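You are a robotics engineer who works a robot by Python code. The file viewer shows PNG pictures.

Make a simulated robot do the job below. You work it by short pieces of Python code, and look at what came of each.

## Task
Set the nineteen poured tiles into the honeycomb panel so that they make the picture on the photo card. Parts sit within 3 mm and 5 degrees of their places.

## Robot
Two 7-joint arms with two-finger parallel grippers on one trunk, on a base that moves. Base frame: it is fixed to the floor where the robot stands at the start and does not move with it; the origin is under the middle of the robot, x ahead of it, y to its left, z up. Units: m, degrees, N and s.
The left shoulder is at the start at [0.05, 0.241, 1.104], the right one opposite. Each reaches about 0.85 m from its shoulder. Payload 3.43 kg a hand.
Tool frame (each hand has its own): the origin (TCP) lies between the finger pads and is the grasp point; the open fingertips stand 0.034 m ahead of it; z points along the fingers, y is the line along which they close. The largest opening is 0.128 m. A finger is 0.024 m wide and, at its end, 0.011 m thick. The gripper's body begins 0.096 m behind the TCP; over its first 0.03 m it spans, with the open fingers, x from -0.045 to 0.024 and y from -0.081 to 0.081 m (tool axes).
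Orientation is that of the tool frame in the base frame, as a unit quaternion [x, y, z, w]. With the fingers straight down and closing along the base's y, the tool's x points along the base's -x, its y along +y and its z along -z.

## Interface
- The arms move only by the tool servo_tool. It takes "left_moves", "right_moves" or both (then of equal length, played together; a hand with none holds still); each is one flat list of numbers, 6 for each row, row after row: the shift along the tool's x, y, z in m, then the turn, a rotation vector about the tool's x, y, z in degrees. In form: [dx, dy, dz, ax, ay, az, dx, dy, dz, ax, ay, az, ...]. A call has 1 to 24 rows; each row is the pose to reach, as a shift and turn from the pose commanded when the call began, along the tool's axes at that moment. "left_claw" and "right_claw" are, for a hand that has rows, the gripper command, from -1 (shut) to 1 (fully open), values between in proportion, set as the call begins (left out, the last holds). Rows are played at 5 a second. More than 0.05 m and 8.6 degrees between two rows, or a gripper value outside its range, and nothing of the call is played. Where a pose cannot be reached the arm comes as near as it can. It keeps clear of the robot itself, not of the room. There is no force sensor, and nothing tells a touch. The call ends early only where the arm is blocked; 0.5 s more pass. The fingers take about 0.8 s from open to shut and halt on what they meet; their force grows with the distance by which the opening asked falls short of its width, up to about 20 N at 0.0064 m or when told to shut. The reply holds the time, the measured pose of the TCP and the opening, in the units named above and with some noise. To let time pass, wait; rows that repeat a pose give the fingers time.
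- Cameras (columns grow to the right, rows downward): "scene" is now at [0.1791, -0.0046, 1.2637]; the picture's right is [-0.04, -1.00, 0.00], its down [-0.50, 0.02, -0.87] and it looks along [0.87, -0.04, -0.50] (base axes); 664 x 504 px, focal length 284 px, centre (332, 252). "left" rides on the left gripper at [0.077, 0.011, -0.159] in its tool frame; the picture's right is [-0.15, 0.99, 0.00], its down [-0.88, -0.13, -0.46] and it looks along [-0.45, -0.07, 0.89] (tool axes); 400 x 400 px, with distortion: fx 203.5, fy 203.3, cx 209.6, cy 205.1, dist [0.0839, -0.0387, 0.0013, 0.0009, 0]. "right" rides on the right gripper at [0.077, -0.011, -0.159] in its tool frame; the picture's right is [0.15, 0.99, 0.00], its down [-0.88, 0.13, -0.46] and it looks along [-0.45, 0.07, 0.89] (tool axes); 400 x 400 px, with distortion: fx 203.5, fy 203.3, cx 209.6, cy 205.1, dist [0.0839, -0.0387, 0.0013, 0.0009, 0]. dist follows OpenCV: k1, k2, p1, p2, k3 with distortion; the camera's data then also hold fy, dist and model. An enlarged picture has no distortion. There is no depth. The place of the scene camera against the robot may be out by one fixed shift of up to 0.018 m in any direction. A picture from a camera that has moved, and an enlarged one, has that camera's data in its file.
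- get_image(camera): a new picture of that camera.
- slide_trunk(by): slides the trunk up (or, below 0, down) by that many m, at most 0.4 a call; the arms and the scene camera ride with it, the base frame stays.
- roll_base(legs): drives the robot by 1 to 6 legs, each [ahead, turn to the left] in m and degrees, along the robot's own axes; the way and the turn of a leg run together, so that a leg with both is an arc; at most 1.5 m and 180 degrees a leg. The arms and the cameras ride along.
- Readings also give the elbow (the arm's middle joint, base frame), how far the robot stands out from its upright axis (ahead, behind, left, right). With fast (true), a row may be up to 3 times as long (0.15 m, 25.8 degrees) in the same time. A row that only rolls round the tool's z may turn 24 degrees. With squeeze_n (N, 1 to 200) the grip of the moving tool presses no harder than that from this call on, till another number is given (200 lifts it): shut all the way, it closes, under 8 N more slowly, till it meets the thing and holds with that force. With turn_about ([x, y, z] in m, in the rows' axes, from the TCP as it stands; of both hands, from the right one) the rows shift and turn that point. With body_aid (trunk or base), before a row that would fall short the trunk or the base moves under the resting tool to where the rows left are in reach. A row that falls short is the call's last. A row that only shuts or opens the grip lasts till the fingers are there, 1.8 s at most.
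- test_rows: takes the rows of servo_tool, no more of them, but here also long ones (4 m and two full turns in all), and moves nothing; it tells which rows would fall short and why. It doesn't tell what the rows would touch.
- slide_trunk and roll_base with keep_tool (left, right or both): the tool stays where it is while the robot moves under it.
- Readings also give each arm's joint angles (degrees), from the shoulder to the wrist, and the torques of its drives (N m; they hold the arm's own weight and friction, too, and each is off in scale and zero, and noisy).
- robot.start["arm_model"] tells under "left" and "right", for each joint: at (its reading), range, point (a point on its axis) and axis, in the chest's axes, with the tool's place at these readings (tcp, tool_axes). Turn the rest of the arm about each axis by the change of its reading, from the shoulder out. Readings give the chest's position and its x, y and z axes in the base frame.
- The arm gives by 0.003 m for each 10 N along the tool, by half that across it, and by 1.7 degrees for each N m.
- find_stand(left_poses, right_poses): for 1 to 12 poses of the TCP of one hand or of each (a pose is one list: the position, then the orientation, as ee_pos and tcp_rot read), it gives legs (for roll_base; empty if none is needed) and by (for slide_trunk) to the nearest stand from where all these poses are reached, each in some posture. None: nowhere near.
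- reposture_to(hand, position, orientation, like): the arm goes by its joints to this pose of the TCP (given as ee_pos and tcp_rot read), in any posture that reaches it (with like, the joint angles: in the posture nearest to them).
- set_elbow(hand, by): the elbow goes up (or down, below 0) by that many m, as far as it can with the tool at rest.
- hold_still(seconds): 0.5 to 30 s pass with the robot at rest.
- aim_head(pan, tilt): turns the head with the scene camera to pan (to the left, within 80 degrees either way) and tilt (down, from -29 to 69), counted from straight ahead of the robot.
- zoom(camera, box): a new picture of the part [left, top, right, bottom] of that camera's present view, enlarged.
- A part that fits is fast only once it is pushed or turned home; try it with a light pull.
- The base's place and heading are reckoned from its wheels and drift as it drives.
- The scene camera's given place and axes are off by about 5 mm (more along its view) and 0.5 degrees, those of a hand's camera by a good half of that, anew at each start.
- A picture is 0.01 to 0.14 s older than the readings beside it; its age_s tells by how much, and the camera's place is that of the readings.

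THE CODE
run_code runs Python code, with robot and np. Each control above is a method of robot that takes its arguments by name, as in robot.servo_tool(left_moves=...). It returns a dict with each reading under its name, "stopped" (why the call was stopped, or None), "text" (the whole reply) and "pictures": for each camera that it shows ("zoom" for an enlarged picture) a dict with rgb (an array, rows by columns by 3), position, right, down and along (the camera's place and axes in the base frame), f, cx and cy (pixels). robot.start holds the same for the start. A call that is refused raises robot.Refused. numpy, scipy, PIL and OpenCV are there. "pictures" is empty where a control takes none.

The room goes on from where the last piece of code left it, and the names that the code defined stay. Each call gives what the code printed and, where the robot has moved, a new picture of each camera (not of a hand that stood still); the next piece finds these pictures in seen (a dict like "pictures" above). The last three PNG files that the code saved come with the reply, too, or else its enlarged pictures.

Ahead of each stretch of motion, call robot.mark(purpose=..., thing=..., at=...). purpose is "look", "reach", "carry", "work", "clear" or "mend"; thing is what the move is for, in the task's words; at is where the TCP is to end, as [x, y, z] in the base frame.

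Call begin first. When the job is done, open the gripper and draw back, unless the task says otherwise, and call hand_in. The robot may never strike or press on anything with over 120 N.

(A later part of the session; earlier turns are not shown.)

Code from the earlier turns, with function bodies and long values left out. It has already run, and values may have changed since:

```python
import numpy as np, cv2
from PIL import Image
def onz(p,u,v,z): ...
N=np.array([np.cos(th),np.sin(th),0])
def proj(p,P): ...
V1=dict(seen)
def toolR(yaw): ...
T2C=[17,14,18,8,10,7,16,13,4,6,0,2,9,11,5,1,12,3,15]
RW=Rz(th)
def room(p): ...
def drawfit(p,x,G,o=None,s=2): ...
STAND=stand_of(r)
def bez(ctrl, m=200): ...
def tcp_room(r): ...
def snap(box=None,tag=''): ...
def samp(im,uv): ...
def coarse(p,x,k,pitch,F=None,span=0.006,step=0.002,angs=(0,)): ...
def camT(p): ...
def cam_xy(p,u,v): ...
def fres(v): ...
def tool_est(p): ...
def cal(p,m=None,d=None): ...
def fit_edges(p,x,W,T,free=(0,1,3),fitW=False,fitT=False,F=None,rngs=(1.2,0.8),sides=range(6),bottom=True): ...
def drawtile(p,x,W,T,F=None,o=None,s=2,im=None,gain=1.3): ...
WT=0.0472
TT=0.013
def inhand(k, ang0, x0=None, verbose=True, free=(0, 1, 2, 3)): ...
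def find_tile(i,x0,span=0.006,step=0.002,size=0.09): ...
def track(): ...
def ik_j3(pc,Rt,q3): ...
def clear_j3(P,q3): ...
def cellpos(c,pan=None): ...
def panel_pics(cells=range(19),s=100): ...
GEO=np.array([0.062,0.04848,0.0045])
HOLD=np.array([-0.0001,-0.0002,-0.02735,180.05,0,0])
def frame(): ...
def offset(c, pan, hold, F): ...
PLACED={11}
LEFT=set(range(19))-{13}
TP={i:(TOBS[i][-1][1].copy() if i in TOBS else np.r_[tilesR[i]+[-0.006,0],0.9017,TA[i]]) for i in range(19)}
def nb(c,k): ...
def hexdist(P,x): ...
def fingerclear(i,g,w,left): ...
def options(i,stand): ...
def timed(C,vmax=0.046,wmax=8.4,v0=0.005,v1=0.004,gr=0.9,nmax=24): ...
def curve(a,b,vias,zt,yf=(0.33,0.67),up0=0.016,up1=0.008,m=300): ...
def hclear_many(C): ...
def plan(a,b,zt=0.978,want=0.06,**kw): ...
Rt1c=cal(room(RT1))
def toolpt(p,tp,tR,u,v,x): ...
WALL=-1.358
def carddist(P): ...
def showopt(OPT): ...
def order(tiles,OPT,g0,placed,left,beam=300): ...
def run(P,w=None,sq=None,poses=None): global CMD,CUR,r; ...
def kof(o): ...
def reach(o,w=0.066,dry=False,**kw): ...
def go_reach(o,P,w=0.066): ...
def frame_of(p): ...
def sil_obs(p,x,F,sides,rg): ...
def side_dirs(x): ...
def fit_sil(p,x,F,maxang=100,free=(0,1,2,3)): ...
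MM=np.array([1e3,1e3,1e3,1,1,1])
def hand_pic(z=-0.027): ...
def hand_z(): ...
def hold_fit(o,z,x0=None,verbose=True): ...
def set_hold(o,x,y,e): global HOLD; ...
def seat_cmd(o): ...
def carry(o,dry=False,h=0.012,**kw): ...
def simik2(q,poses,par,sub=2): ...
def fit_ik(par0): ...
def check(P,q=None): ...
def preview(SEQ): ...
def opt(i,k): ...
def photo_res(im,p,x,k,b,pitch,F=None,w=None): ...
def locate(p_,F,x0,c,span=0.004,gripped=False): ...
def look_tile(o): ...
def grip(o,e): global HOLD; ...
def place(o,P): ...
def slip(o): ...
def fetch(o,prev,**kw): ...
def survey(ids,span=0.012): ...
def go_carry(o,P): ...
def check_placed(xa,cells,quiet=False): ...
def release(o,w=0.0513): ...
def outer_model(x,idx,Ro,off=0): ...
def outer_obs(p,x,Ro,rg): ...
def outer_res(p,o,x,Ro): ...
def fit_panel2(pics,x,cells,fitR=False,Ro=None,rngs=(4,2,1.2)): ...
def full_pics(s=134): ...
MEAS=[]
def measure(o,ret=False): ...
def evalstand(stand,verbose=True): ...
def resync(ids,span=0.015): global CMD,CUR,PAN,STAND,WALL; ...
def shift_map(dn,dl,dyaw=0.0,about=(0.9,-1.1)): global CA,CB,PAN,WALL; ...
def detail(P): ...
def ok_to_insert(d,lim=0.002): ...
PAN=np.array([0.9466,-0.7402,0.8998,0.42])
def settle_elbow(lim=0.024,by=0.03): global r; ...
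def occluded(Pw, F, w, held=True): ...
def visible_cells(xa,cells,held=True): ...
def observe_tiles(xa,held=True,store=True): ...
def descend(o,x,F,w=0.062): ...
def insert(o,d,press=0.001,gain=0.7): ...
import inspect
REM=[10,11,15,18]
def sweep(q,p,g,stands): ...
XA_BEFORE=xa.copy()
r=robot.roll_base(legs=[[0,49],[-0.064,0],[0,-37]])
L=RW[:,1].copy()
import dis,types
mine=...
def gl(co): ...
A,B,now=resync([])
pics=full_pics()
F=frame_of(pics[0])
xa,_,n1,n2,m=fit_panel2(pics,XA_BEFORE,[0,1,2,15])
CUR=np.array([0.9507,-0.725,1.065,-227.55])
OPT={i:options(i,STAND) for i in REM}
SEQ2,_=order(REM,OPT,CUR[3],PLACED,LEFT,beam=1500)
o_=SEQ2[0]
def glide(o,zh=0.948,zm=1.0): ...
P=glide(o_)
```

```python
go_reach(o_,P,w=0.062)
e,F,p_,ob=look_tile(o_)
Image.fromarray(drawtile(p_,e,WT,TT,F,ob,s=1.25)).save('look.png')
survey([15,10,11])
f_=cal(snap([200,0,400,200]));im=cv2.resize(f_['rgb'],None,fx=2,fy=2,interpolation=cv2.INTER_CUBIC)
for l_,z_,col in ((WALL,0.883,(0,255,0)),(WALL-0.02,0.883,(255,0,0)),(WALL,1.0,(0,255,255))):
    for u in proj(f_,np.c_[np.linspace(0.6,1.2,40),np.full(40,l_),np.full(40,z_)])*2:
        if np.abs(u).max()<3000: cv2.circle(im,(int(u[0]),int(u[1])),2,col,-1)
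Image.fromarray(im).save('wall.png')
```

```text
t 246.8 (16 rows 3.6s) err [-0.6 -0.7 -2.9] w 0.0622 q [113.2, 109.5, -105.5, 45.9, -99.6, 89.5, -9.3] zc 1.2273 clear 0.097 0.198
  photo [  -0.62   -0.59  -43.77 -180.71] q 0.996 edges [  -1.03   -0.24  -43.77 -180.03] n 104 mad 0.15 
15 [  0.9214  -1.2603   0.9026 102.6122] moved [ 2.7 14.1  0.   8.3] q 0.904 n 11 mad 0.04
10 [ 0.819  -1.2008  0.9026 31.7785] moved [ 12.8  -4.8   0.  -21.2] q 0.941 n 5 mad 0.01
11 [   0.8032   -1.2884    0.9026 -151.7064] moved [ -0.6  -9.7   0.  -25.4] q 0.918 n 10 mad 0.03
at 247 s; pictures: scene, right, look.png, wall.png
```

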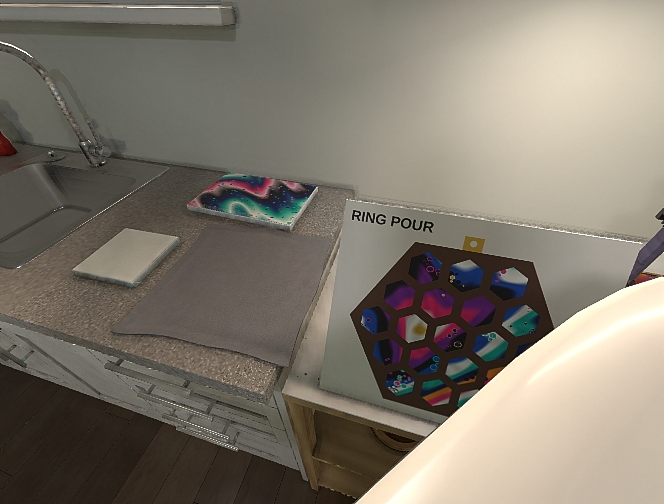

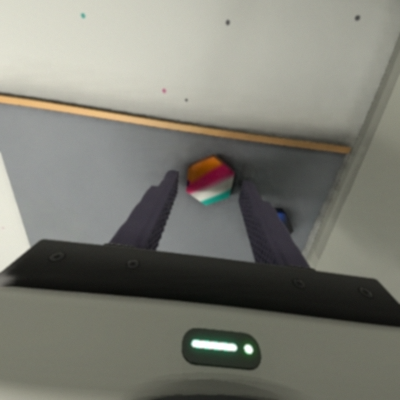

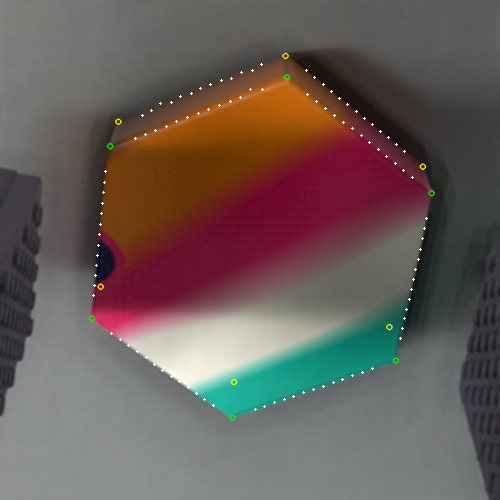

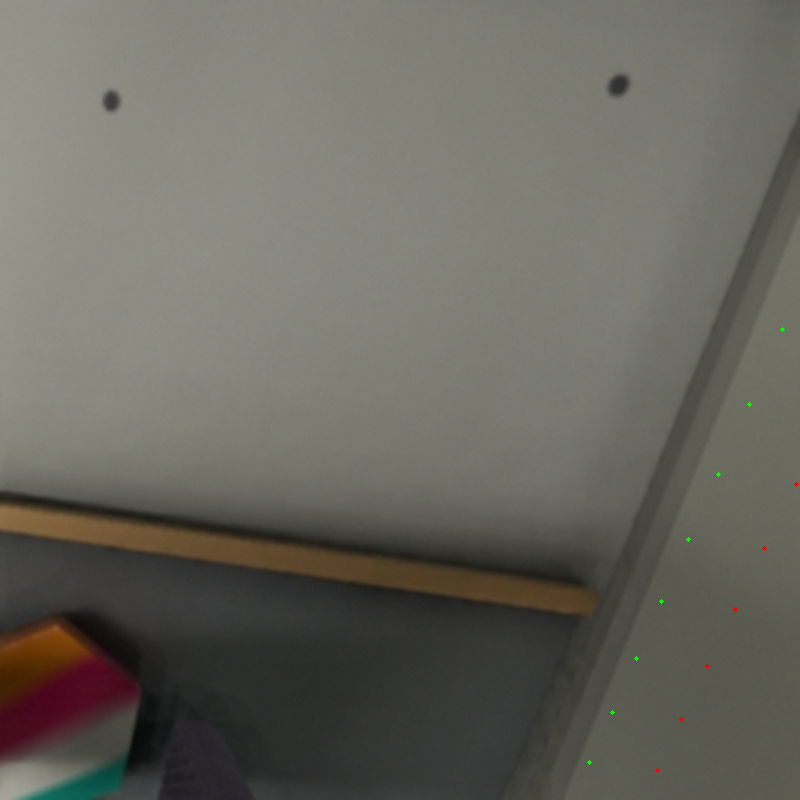

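```python
import linecache
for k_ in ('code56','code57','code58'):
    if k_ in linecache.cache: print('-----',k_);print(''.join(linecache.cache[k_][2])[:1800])
def gam(x,g=0.7): return np.clip((x/255.)**g*255,0,255).astype(np.uint8)
f1=cal(snap([280,0,400,120]));f2=cal(snap([260,150,400,290]))
Image.fromarray(np.hstack([cv2.resize(gam(f['rgb']),None,fx=2,fy=2,interpolation=cv2.INTER_CUBIC) for f in (f1,f2)])).save('wall.png')
```

```text
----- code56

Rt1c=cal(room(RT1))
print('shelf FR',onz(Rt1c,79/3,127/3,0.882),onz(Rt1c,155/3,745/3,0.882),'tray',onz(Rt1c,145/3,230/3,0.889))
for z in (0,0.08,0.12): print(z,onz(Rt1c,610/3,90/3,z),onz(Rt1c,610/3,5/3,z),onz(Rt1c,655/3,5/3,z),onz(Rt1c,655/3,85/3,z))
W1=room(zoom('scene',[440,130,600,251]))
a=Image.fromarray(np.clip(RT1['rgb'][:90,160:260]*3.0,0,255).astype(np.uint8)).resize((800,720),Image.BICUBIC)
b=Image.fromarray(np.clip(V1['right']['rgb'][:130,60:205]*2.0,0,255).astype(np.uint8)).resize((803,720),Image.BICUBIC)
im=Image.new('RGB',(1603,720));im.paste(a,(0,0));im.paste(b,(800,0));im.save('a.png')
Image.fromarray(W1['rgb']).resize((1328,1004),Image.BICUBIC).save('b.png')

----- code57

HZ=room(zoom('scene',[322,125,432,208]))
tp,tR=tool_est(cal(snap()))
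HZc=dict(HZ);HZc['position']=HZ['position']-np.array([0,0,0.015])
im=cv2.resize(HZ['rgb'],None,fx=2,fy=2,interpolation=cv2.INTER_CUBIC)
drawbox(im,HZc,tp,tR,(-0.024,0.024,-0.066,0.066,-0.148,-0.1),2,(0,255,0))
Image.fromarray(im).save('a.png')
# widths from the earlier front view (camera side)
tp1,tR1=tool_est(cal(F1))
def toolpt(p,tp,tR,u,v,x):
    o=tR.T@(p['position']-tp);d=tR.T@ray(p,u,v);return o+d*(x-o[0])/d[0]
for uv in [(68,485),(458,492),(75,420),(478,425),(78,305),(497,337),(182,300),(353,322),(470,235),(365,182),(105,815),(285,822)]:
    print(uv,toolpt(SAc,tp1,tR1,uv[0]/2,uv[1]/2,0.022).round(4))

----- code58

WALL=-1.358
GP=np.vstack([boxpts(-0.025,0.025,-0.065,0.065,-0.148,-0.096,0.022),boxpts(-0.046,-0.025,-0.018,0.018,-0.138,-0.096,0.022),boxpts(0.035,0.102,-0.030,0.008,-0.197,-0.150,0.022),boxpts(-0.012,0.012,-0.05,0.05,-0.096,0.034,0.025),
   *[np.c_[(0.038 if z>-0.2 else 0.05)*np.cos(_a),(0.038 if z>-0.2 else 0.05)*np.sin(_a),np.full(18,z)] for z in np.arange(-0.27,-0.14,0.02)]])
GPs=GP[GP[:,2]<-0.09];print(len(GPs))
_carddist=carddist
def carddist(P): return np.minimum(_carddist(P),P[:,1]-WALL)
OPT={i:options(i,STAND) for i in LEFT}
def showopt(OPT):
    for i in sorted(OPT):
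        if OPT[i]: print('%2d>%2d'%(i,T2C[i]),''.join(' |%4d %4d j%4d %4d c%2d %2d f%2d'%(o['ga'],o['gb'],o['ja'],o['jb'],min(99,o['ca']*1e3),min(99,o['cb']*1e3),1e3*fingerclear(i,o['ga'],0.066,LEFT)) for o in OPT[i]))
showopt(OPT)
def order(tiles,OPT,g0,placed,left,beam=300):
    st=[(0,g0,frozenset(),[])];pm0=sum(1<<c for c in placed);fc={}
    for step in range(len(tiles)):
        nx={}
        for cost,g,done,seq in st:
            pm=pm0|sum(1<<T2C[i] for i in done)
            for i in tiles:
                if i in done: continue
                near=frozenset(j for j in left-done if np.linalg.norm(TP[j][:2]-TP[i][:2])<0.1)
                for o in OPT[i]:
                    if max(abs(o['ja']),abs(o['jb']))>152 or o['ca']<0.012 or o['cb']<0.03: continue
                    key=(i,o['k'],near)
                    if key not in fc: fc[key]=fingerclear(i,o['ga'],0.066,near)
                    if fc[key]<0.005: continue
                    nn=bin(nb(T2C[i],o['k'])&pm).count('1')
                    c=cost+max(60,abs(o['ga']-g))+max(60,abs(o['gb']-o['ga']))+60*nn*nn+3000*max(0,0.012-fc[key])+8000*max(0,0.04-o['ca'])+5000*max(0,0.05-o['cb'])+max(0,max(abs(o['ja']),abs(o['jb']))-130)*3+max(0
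at 247 s; pictures: wall.png
```

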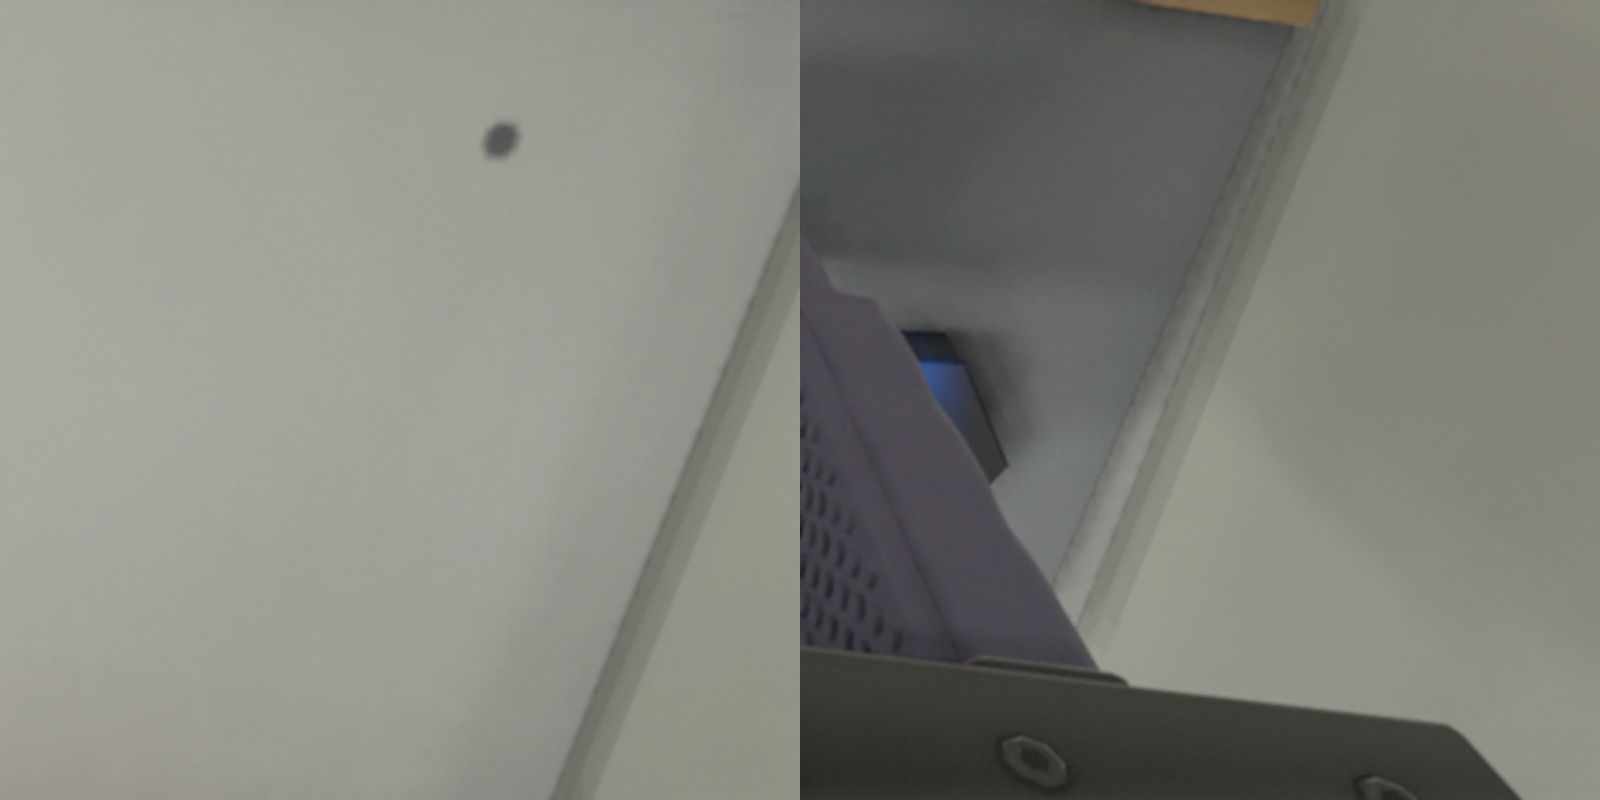

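```python
f3=cal(snap([260,40,400,180]))
# profile across the edge, on the plane z=0.883, for any picture
def prof(p,ns=(0.86,1.08)):
    ls=np.arange(-1.30,-1.42,-0.0005);nn=np.linspace(*ns,60)
    Pq=np.array([[n_,l_,0.883] for n_ in nn for l_ in ls]);uv=proj(p,Pq).reshape(len(nn),len(ls),2).astype(np.float32)
    return cv2.remap(p['rgb'],uv[...,0]-.5,uv[...,1]-.5,cv2.INTER_CUBIC),ls
cands=[]
def walk(x,name,depth=0):
    if isinstance(x,dict):
        if 'rgb' in x and 'position' in x: cands.append((name,x))
        elif depth<3:
            for k2,v2 in x.items(): walk(v2,name+'.'+str(k2),depth+1)
    elif isinstance(x,(list,tuple)) and depth<3 and len(x)<200:
        for k2,v2 in enumerate(x): walk(v2,name+'[%d]'%k2,depth+1)
for k_,v_ in list(globals().items()):
    if k_ not in ('cands',) and not k_.startswith('__'): walk(v_,k_)
print(len(cands))
good=[];seen_ids=set()
for nm,p0 in cands:
    if id(p0['rgb']) in seen_ids: continue
    seen_ids.add(id(p0['rgb']))
    for isroom in (True,False):
        pp=p0 if isroom else room(p0)
        if isroom!=(pp['position'][1]<-0.3 and ('tcp' in p0 or nm[:2] in ('W1','Rt','HZ','SA','F1'))) and isroom: continue
        if (not isroom) and 'tcp' in p0: continue
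        X=np.array([1.05,-1.345,0.883])
        if (X-pp['position'])@pp['along']<0.05: continue
        u=proj(pp,X)[0];H_,W_=pp['rgb'].shape[:2]
        if 5<u[0]<W_-5 and 5<u[1]<H_-5: good.append((nm,pp));print(nm,isroom,pp['position'].round(3),u.round(0),round(pp['f']))
```

```text
227
seen.right False [ 1.046 -1.194  1.105] [370. 111.] 204
S False [ 0.138 -0.115  1.264] [397. 173.] 284
S2 False [ 0.138 -0.115  1.387] [394. 196.] 284
z2b False [ 0.138 -0.115  1.387] [ 50. 115.] 1573
Rr2 False [ 0.122 -0.359  1.471] [135. 374.] 204
Lr2 False [ 0.504 -0.064  1.412] [113. 389.] 204
V1.scene False [ 0.336 -0.819  1.378] [449. 236.] 284
V1.right False [ 0.485 -0.998  1.471] [ 87. 254.] 204
T1 False [ 0.336 -0.819  1.378] [281.  37.] 899
MT[0] False [ 0.336 -0.819  1.378] [567.  40.] 1716
MT[1] False [ 0.336 -0.819  1.378] [253.  40.] 1716
RT1 False [ 0.485 -0.998  1.471] [ 65. 384.] 486
V2.scene False [ 0.441 -0.686  1.365] [513. 212.] 284
F1 True [ 0.793 -0.882  1.286] [ 27. 243.] 204
SA True [ 0.441 -0.686  1.365] [333. 462.] 621
F2 True [ 0.843 -1.054  1.159] [199. 304.] 204
W1 True [ 0.441 -0.686  1.365] [301. 339.] 1180
f_ True [ 1.045 -1.194  1.105] [337. 226.] 416
f1 True [ 1.045 -1.194  1.105] [296. 371.] 683
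f3 True [ 1.045 -1.194  1.105] [316. 204.] 602
at 247 s; pictures: 1115_zoom.png
```

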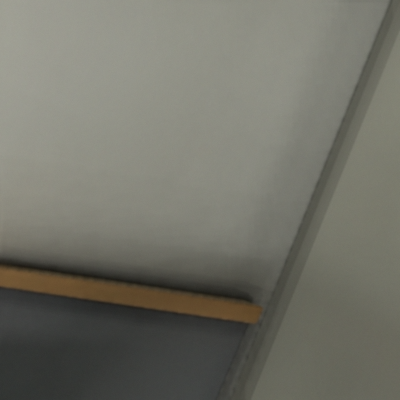

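```python
G_=dict(good);rows_=[]
for nm in ('f3','RT1','MT[0]','W1','z2b'):
    pp=G_[nm]
    im,ls=prof(pp,(1.03,1.12));g_=im.astype(float).mean(2).mean(0)
    dg=np.gradient(cv2.GaussianBlur(g_[None],(0,0),2)[0]);idx=[j for j in range(2,len(dg)-2) if abs(dg[j])>0.35 and abs(dg[j])>=abs(dg[j-1]) and abs(dg[j])>abs(dg[j+1])]
    print(nm,pp['position'].round(3),[(round(ls[j],4),round(dg[j],1)) for j in idx])
    im,ls=prof(pp,(0.95,1.15));im=im.astype(float);im=np.clip((im-im.min())/(im.max()-im.min())*255,0,255).astype(np.uint8)
    rows_.append(cv2.resize(im,(1200,160),interpolation=cv2.INTER_CUBIC))
im=np.vstack(rows_)
for l_ in np.arange(-1.30,-1.42,-0.01): cv2.putText(im,'%.2f'%l_,(int((-1.30-l_)*1e4),12),0,0.45,(255,0,0))
Image.fromarray(im).save('wall.png')
```

```text
f3 [ 1.045 -1.194  1.105] [(np.float64(-1.3255), np.float64(-0.5)), (np.float64(-1.331), np.float64(-0.4)), (np.float64(-1.342), np.float64(-4.3)), (np.float64(-1.3455), np.float64(1.1)), (np.float64(-1.3485), np.float64(1.1)), (np.float64(-1.358), np.float64(-1.3)), (np.float64(-1.361), np.float64(-1.3)), (np.float64(-1.37), np.float64(-1.2)), (np.float64(-1.375), np.float64(-1.2)), (np.float64(-1.3775), np.float64(-1.2))]
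RT1 [ 0.485 -0.998  1.471] []
MT[0] [ 0.336 -0.819  1.378] [(np.float64(-1.345), np.float64(-0.5)), (np.float64(-1.352), np.float64(-0.5)), (np.float64(-1.359), np.float64(-0.5)), (np.float64(-1.3645), np.float64(-1.0)), (np.float64(-1.378), np.float64(1.0)), (np.float64(-1.3835), np.float64(0.6)), (np.float64(-1.3935), np.float64(-1.1)), (np.float64(-1.4005), np.float64(-1.2)), (np.float64(-1.4035), np.float64(-1.2)), (np.float64(-1.409), np.float64(-1.3)), (np.float64(-1.411), np.float64(-1.3)), (np.float64(-1.4165), np.float64(-1.3))]
W1 [ 0.441 -0.686  1.365] [(np.float64(-1.351), np.float64(-0.5)), (np.float64(-1.354), np.float64(-0.5)), (np.float64(-1.3645), np.float64(-0.6)), (np.float64(-1.369), np.float64(-4.5)), (np.float64(-1.372), np.float64(1.1)), (np.float64(-1.376), np.float64(0.6)), (np.float64(-1.3865), np.float64(1.6)), (np.float64(-1.39), np.float64(0.5)), (np.float64(-1.396), np.float64(1.3))]
z2b [ 0.138 -0.115  1.387] [(np.float64(-1.3365), np.float64(0.4)), (np.float64(-1.346), np.float64(0.5)), (np.float64(-1.351), np.float64(0.7)), (np.float64(-1.387), np.float64(0.7)), (np.float64(-1.3975), np.float64(0.6)), (np.float64(-1.4065), np.float64(0.5)), (np.float64(-1.4165), np.float64(0.5))]
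at 247 s; pictures: wall.png
```

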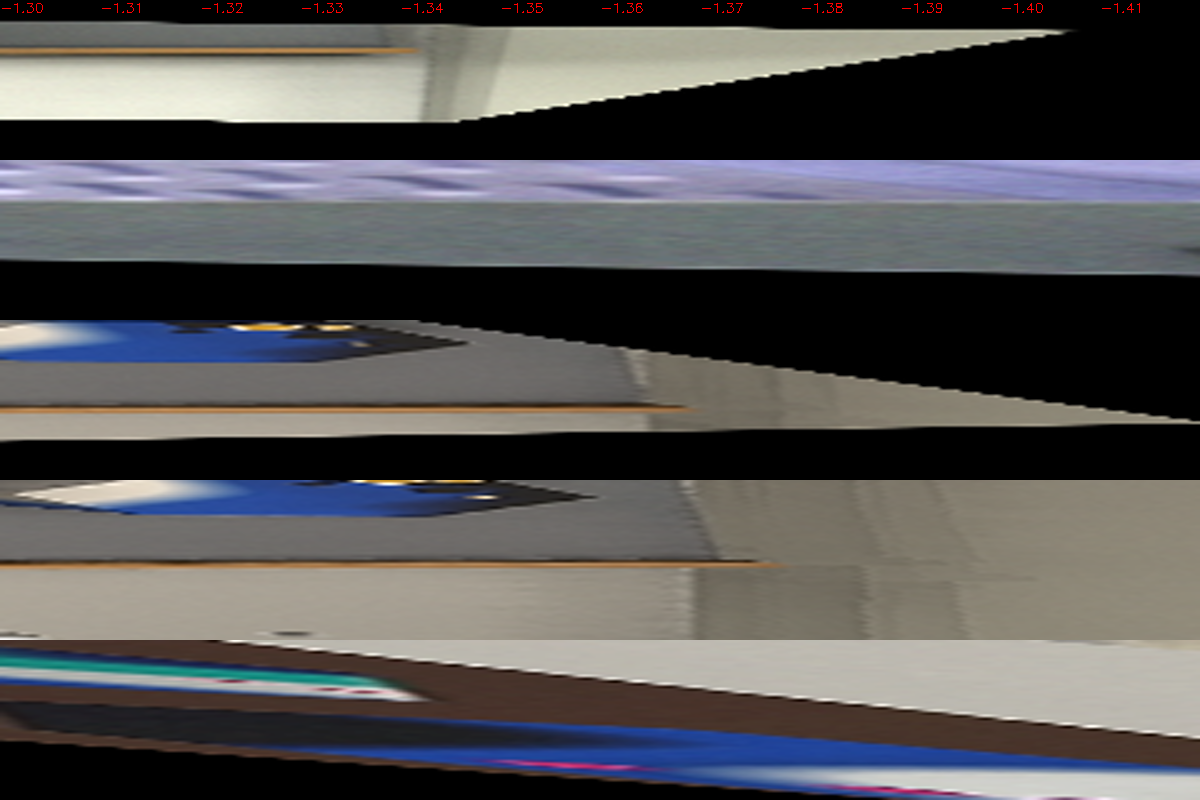

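```python
pp=Rt1c;print(pp['position'],pp['rgb'].shape)
im=cv2.resize(gam(pp['rgb'],0.55),None,fx=3,fy=3,interpolation=cv2.INTER_CUBIC)
for l_,z_,col in ((-1.342,0.883,(0,255,0)),(-1.342,0.0,(255,0,0)),(-1.358,0.0,(255,255,0)),(-1.378,0.0,(0,255,255))):
    for u in proj(pp,np.c_[np.linspace(0.0,1.2,60),np.full(60,l_),np.full(60,z_)])*3:
        if np.abs(u).max()<3000: cv2.circle(im,(int(u[0]),int(u[1])),1,col,-1)
Image.fromarray(im).save('wall.png')
pp=cal(room(V1['right']))
im=cv2.resize(gam(pp['rgb'],0.55),None,fx=3,fy=3,interpolation=cv2.INTER_CUBIC);Image.fromarray(im).save('wall2.png')
print('shelf FR',onz(Rt1c,79/3,127/3,0.882),onz(Rt1c,155/3,745/3,0.882),'tray',onz(Rt1c,145/3,230/3,0.889))
for z in (0,0.08,0.12): print(z,onz(Rt1c,610/3,90/3,z),onz(Rt1c,610/3,5/3,z),onz(Rt1c,655/3,5/3,z),onz(Rt1c,655/3,85/3,z))
```

```text
[ 0.4852 -0.9976  1.4701] (400, 400, 3)
shelf FR [ 0.566  -1.3443  0.882 ] [ 0.8178 -1.3427  0.882 ] tray [ 0.5969 -1.3204  0.889 ]
0 [ 0.5736 -1.3865  0.    ] [ 0.5056 -1.3889  0.    ] [ 0.4988 -1.3497  0.    ] [ 0.5625 -1.3466  0.    ]
0.08 [ 0.5688 -1.3653  0.08  ] [ 0.5045 -1.3676  0.08  ] [ 0.4981 -1.3306  0.08  ] [ 0.5583 -1.3276  0.08  ]
0.12 [ 0.5664 -1.3547  0.12  ] [ 0.5039 -1.357   0.12  ] [ 0.4977 -1.321   0.12  ] [ 0.5562 -1.3181  0.12  ]
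at 247 s; pictures: wall.png, wall2.png
```

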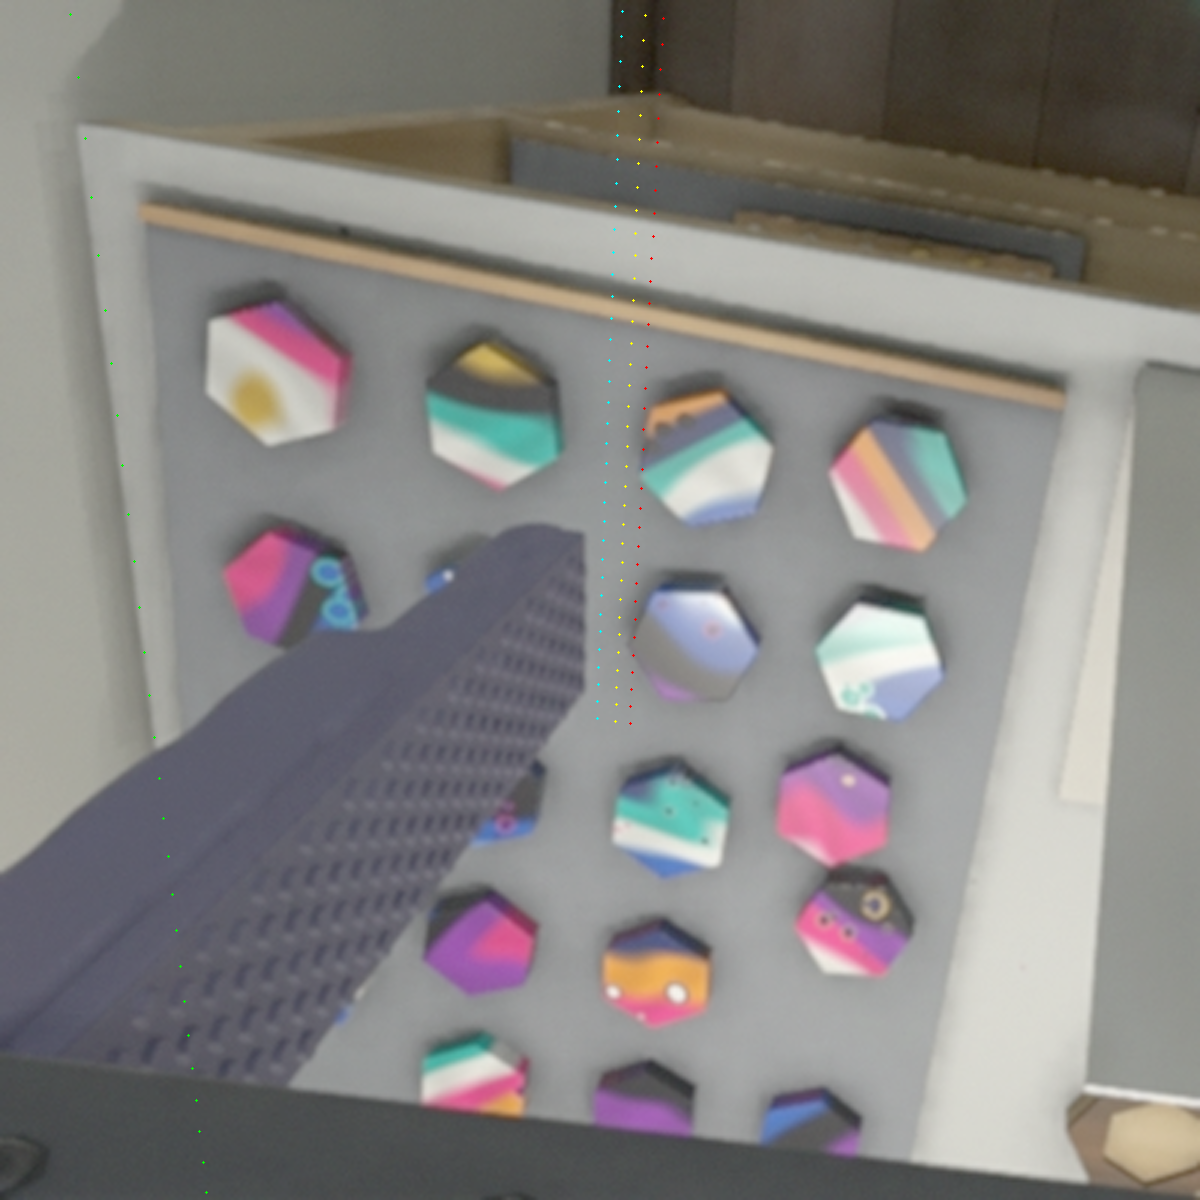

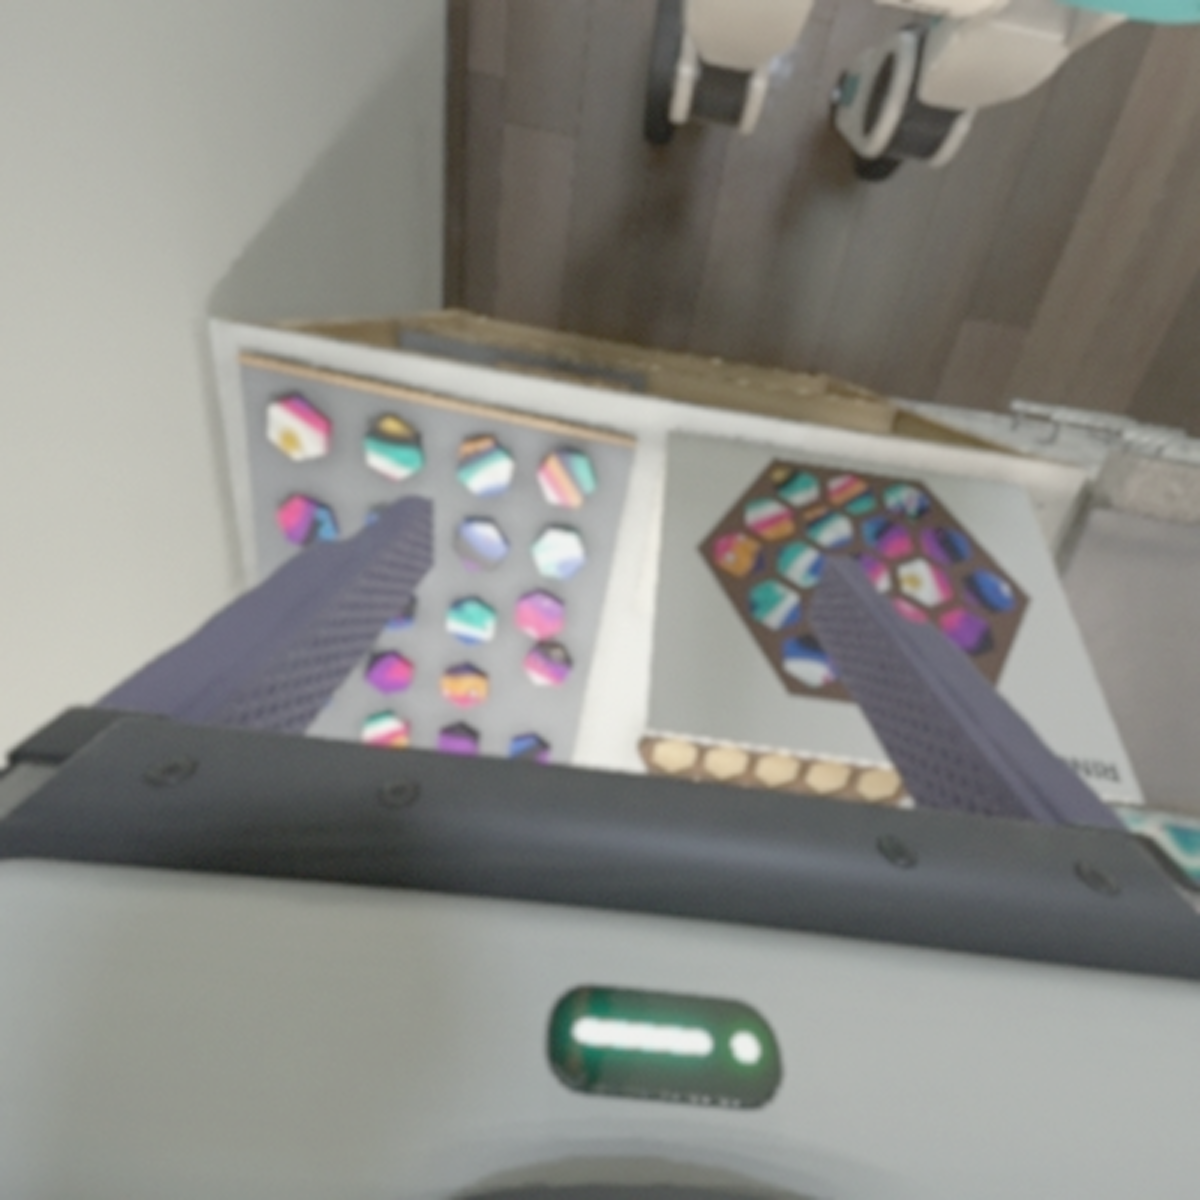

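```python
e,F,p_,ob=look_tile(o_)
e=descend(o_,e,F);grip(o_,e)
P=carry(o_,dry=True)
detail(P)
```

```text
photo [  -0.61   -0.58  -43.77 -180.69] q 0.996 edges [  -1.02   -0.23  -43.77 -180.04] n 104 mad 0.15 
t 248.2 (5 rows 1.4s) err [-0.6  0.2 -1.8] w 0.0622 q [114.5, 109.2, -110.2, 45.0, -97.4, 86.7, -9.4] zc 1.2272 clear 0.095 0.200
  photo [  -0.19    0.62  -26.61 -180.41] q 0.997 edges [  -0.45    0.78  -26.61 -180.17] n 98 mad 0.06 
t 249.4 (1 rows 1.2s) err [-0.6  0.2 -1.8] w 0.0463 q [114.5, 109.2, -110.1, 45.0, -97.4, 86.7, -9.4] zc 1.2272 clear 0.095 0.200
  photo [   0.34   -0.55  -26.61 -181.44] q 0.994 edges [  -0.4    -0.07  -26.61 -179.96] n 77 mad 0.05 DISAGREE
 HOLD [  -0.4    -0.2   -26.61 -179.9 ]
rows 15 hand min 0.093 arm-card min 0.038 end 0.038 elbow-wall 0.158 jm [ 57.  31.  35.  38.  63.  18. 113.] q end [ 106.   97. -112.  105.  -93.   84.   59.] every row is in reach
[[   0.971   -1.199    0.935 -182.298    0.093    0.096  113.316  109.449 -108.267]
 [   0.971   -1.199    0.945 -182.298    0.093    0.097  112.089  109.449 -105.684]
 [   0.969   -1.193    0.961 -182.269    0.099    0.101  110.231  110.228 -101.192]
 [   0.963   -1.163    0.975 -182.137    0.129    0.109  109.11   112.943  -97.921]
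 [   0.954   -1.12     0.981 -181.947    0.173    0.115  109.312  115.03   -97.968]
 [   0.945   -1.076    0.982 -181.755    0.204    0.116  109.774  115.6    -99.372]
 [   0.936   -1.032    0.982 -181.563    0.177    0.11   110.148  114.908 -101.095]
 [   0.927   -0.988    0.982 -181.374    0.156    0.091  110.367  113.022 -102.942]
 [   0.917   -0.945    0.982 -180.88     0.144    0.073  110.369  110.021 -104.801]
 [   0.908   -0.901    0.982 -180.342    0.135    0.058  110.119  105.879 -106.597]
 [   0.899   -0.861    0.978 -179.856    0.126    0.049  109.382  101.186 -108.45 ]
 [   0.895   -0.84     0.97  -179.594    0.119    0.043  108.26    98.218 -109.936]
 [   0.894   -0.834    0.959 -179.52     0.115    0.04   107.067   97.208 -111.098]
 [   0.894   -0.834    0.952 -179.52     0.114    0.039  106.311   97.056 -111.712]
 [   0.894   -0.834    0.948 -179.52     0.114    0.038  105.861   96.96  -112.014]]
at 249 s; pictures: scene, right, hold.png
```

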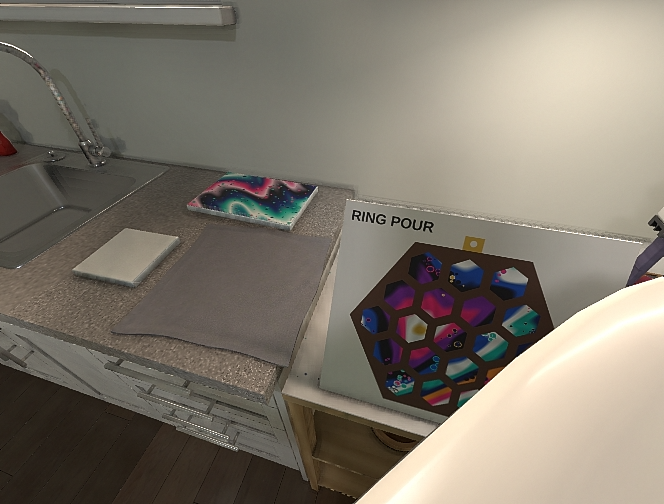

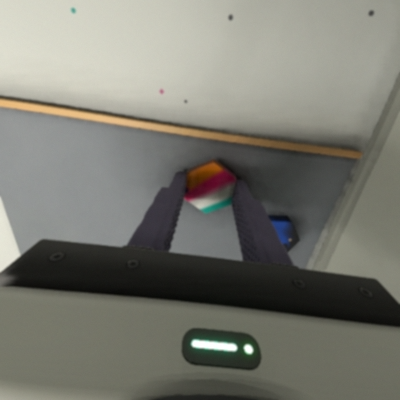

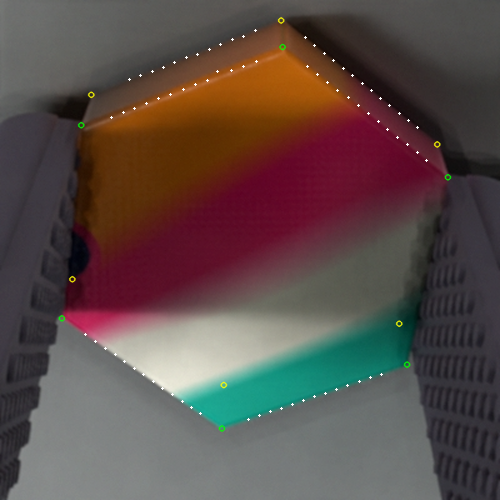

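```python
go_carry(o_,P)
d,xa,F,pics=measure(o_,ret=True)
slip(o_)
observe_tiles(xa)
print(ok_to_insert(d))
```

```text
t 252.7 (15 rows 3.3s) err [-1.3  0.5  0.3] w 0.0463 q [106.6, 97.0, -111.8, 105.4, -93.1, 85.2, 59.1] zc 1.2238 clear 0.039 0.238
 panel [ 0.9449 -0.7409  0.8998  0.5945] n 3 [ 0  0 19 32 39 28] mad 0.025 cam err [-1.8  0.7  0.2]
 to seat mm [ -0.06  -1.29 -13.73] turn -0.25 tilt [ 0.09 -0.31]
 far edges vs hold [0.06 0.13] 26
 tiles 8:(-0.7,-0.2,0.1) 9:(0.2,0.7,0.0) 13:(-0.2,0.4,0.1)
True
at 253 s; pictures: scene, right, 1149_zoom.png, 1151_zoom.png, 1153_zoom.png
```

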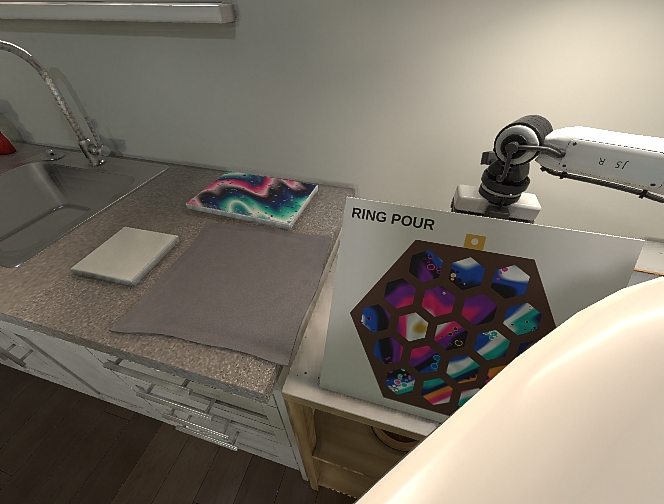

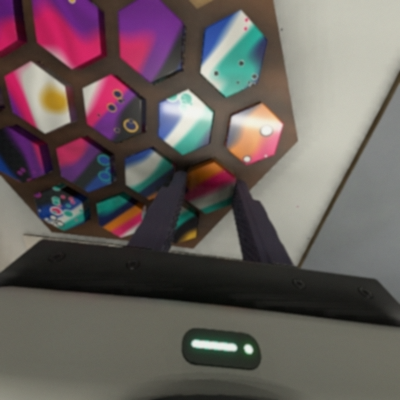

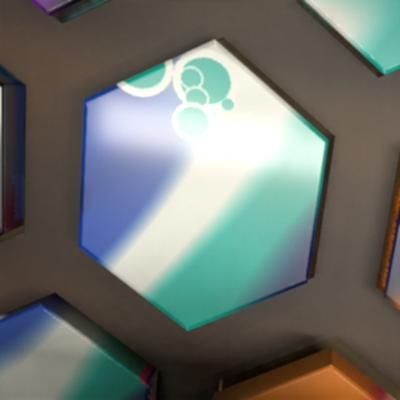

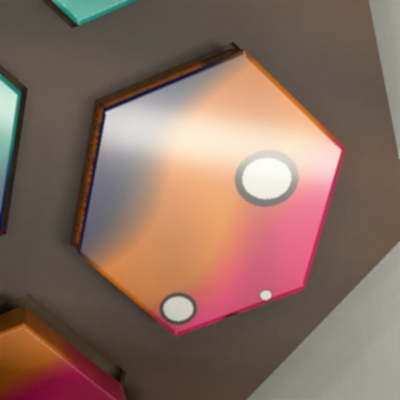

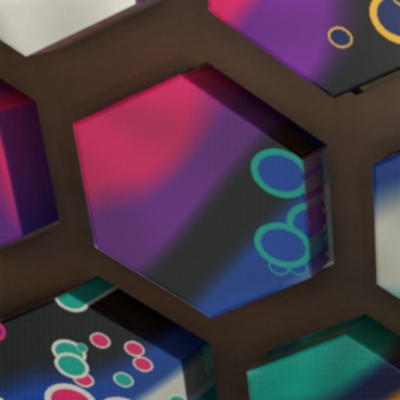

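```python
d=insert(o_,d,press=0.0008,gain=0.7);print('h',(frame_of(MEAS[-1][1][0])[0][2]-MEAS[-1][0][2])*1e3+HOLD[2]*1e3)
```

```text
t 254.0 (5 rows 1.3s) err [-0.2  0.1  2.4] w 0.0463 q [105.1, 96.9, -112.9, 105.0, -93.7, 82.5, 59.5] zc 1.2234 clear 0.037 0.238
 panel [ 0.9454 -0.7415  0.8991  0.6001] n 0 [ 0  0 15  0 38 27] mad 0.021 cam err [-1.3 -0.7  1. ]
 to seat mm [-0.08  0.43 -0.67] turn 0.25 tilt [-0.08 -0.36]
 far edges vs hold [0.1  0.15] 26
h 9.164976813512247
at 254 s; pictures: scene, right, seat.png
```

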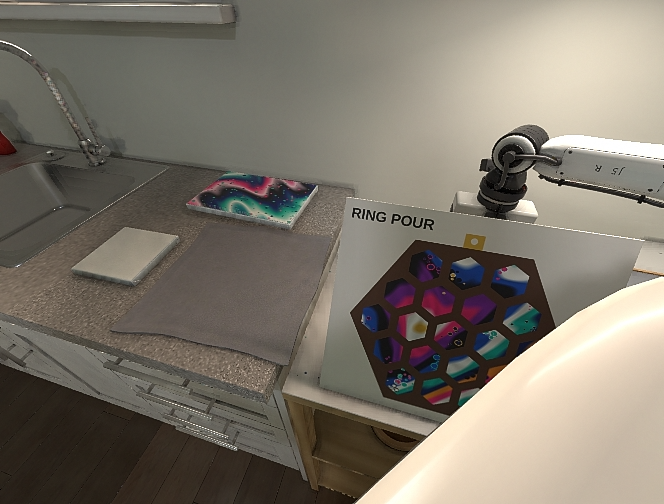

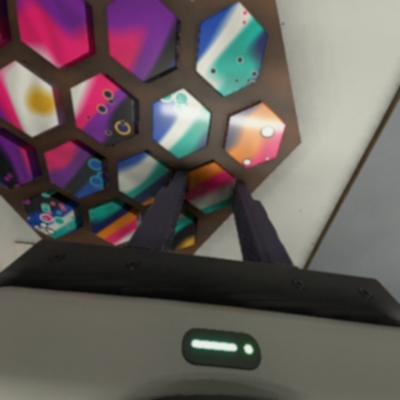

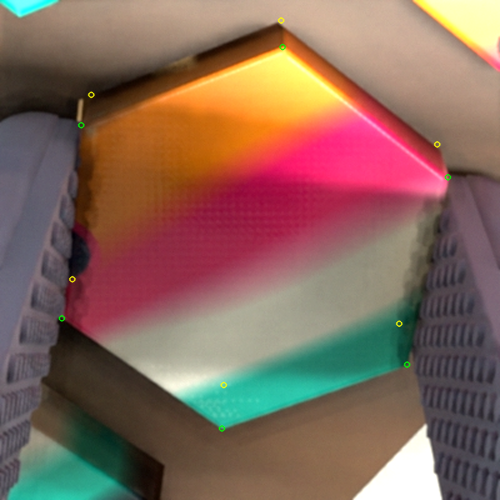

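```python
release(o_)
prev=o_;o_=SEQ2[1];print(o_)
P=reach(o_,dry=True);detail(P)
```

```text
t 255.6 (1 rows 1.6s) err [ 0.3 -0.9  2.3] w 0.0508 q [104.9, 96.6, -112.9, 104.7, -93.6, 82.7, 59.5] zc 1.2233 clear 0.037 0.239
 far edges vs hold [ 0.8  -0.28] 26
{'i': 11, 'k': 0, 'ja': np.float64(-69.54309934166008), 'jb': np.float64(-147.96103483534532), 'ca': np.float64(0.020688580771708542), 'cb': np.float64(0.2216277443651917), 'ga': np.float64(-126.33339580160794), 'gb': np.float64(0.5800000000000125), 'nn': 0, 'fc': np.float64(0.02680563445420171)}
rows 17 hand min 0.021 arm-card min 0.036 end 0.178 elbow-wall 0.117 jm [ 61.   6.  34.  34.  62.  16. 103.] q end [ 103.  141.  -93.   75. -102.   93.  -69.] every row is in reach
[[   0.894   -0.835    0.939 -179.767    0.114    0.036  104.773   96.842 -112.859]
 [   0.894   -0.835    0.947 -179.767    0.114    0.038  105.557   97.098 -111.897]
 [   0.892   -0.842    0.962 -178.959    0.114    0.041  106.968   98.654 -110.164]
 [   0.886   -0.871    0.972 -175.443    0.112    0.043  108.295  104.119 -107.903]
 [   0.878   -0.913    0.977 -170.309    0.105    0.049  108.95   111.564 -105.279]
 [   0.869   -0.956    0.978 -165.144    0.097    0.061  108.89   118.419 -102.694]
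 [   0.861   -0.999    0.978 -159.975    0.088    0.078  108.383  124.523 -100.064]
 [   0.852   -1.042    0.978 -154.804    0.09     0.1    107.556  129.748  -97.473]
 [   0.844   -1.084    0.978 -149.666    0.115    0.126  106.509  134.012  -95.103]
 [   0.835   -1.127    0.978 -144.53     0.146    0.155  105.311  137.355  -93.015]
 [   0.826   -1.17     0.978 -139.398    0.123    0.175  104.028  139.694  -91.268]
 [   0.817   -1.213    0.977 -134.269    0.082    0.178  102.78   141.028  -90.025]
 [   0.81    -1.25     0.973 -129.792    0.047    0.179  101.958  141.33   -89.661]
 [   0.806   -1.27     0.967 -127.339    0.028    0.179  101.907  141.102  -90.123]
 [   0.804   -1.278    0.958 -126.369    0.021    0.178  102.452  140.998  -91.144]
 [   0.804   -1.279    0.952 -126.333    0.021    0.178  103.067  141.061  -92.09 ]
 [   0.804   -1.279    0.948 -126.333    0.021    0.178  103.389  141.099  -92.625]]
at 256 s; pictures: scene, right, 1169_zoom.png
```

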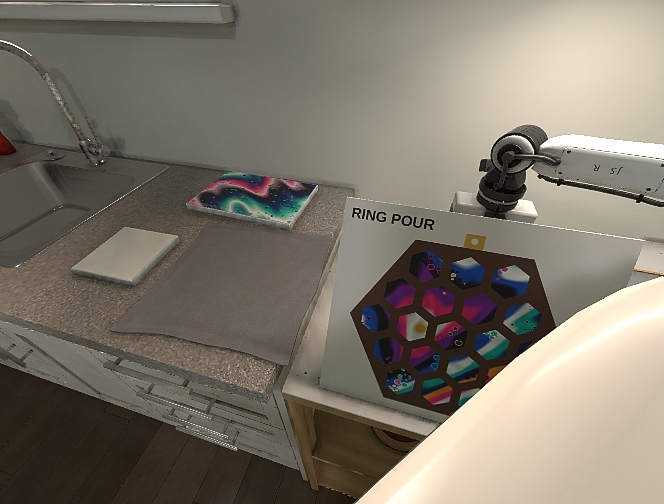

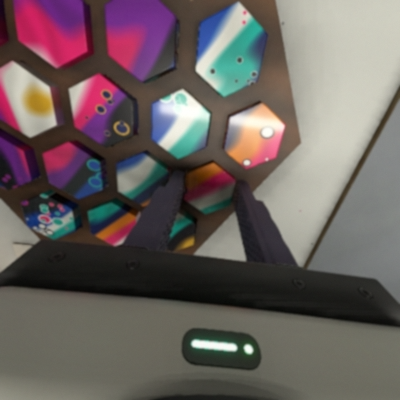

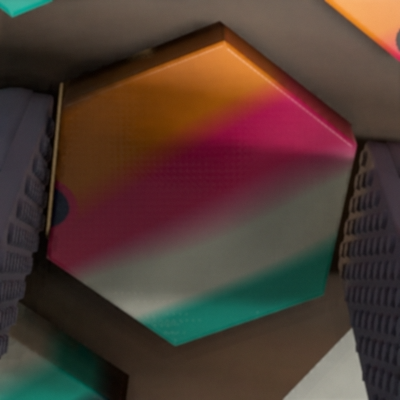

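```python
from scipy.interpolate import PchipInterpolator
def retime(P,g0=0.9,g1=0.55,vmax=0.046,wmax=8.4,v0=0.005,v1=0.004):
    X=np.vstack([CUR,P]);s_=np.r_[0,np.cumsum(np.linalg.norm(np.diff(X[:,:3],axis=0),axis=1)+1e-6)]
    Cc=PchipInterpolator(s_,X)(np.linspace(0,s_[-1],600))
    ds=np.linalg.norm(np.diff(Cc[:,:3],axis=0),axis=1);s_=np.r_[0,np.cumsum(ds)];sm=(s_[1:]+s_[:-1])/2
    vv=np.minimum(vmax,np.minimum(v0*0.7+g0*0.75*sm,v1*0.7+g1*0.7*(s_[-1]-sm)))
    Sx=np.r_[0,np.cumsum(np.maximum(ds/vv,np.abs(np.diff(Cc[:,3]))/wmax))];n_=int(np.ceil(Sx[-1]));t_=np.arange(1,n_+1)/n_*Sx[-1]
    return np.array([np.interp(t_,Sx,Cc[:,j]) for j in range(4)]).T
P=retime(P);check(P);print(P[-8:].round(4))
go_reach(o_,P,w=None)
e,F,p_,ob=look_tile(o_)
Image.fromarray(drawtile(p_,e,WT,TT,F,ob,s=1.25)).save('look.png')
survey([15,10])
```

```text
rows 18 hand min 0.021 arm-card min 0.037 end 0.178 elbow-wall 0.117 jm [ 61.   6.  34.  34.  62.  16. 103.] q end [ 103.  141.  -93.   75. -102.   93.  -69.] every row is in reach
[[   0.8209   -1.1951    0.9776 -136.3681]
 [   0.814    -1.2287    0.9757 -132.3321]
 [   0.8094   -1.2514    0.9725 -129.6074]
 [   0.8063   -1.2665    0.9683 -127.8044]
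 [   0.8044   -1.2756    0.9628 -126.714 ]
 [   0.8038   -1.2786    0.9564 -126.3525]
 [   0.8038   -1.2787    0.9514 -126.3334]
 [   0.8038   -1.2787    0.948  -126.3334]]
t 259.6 (18 rows 4.0s) err [-0.5 -0.1 -0.5] w 0.0512 q [100.6, 140.9, -93.5, 74.6, -98.7, 90.9, -68.7] zc 1.2255 clear 0.179 0.138
  photo [ -1.46   0.22 -44.71   0.52] q 0.999 edges [ -1.64   0.08 -44.71   0.41] n 104 mad 0.04 
15 [ 0.92   -1.2761  0.9026 94.4835] moved [ 1.2 -1.7  0.   0.2] q 0.999 n 80 mad 0.07
10 [ 0.8065 -1.1947  0.9026 53.1427] moved [0.3 1.3 0.  0.2] q 0.998 n 52 mad 0.02
at 260 s; pictures: scene, right, look.png
```

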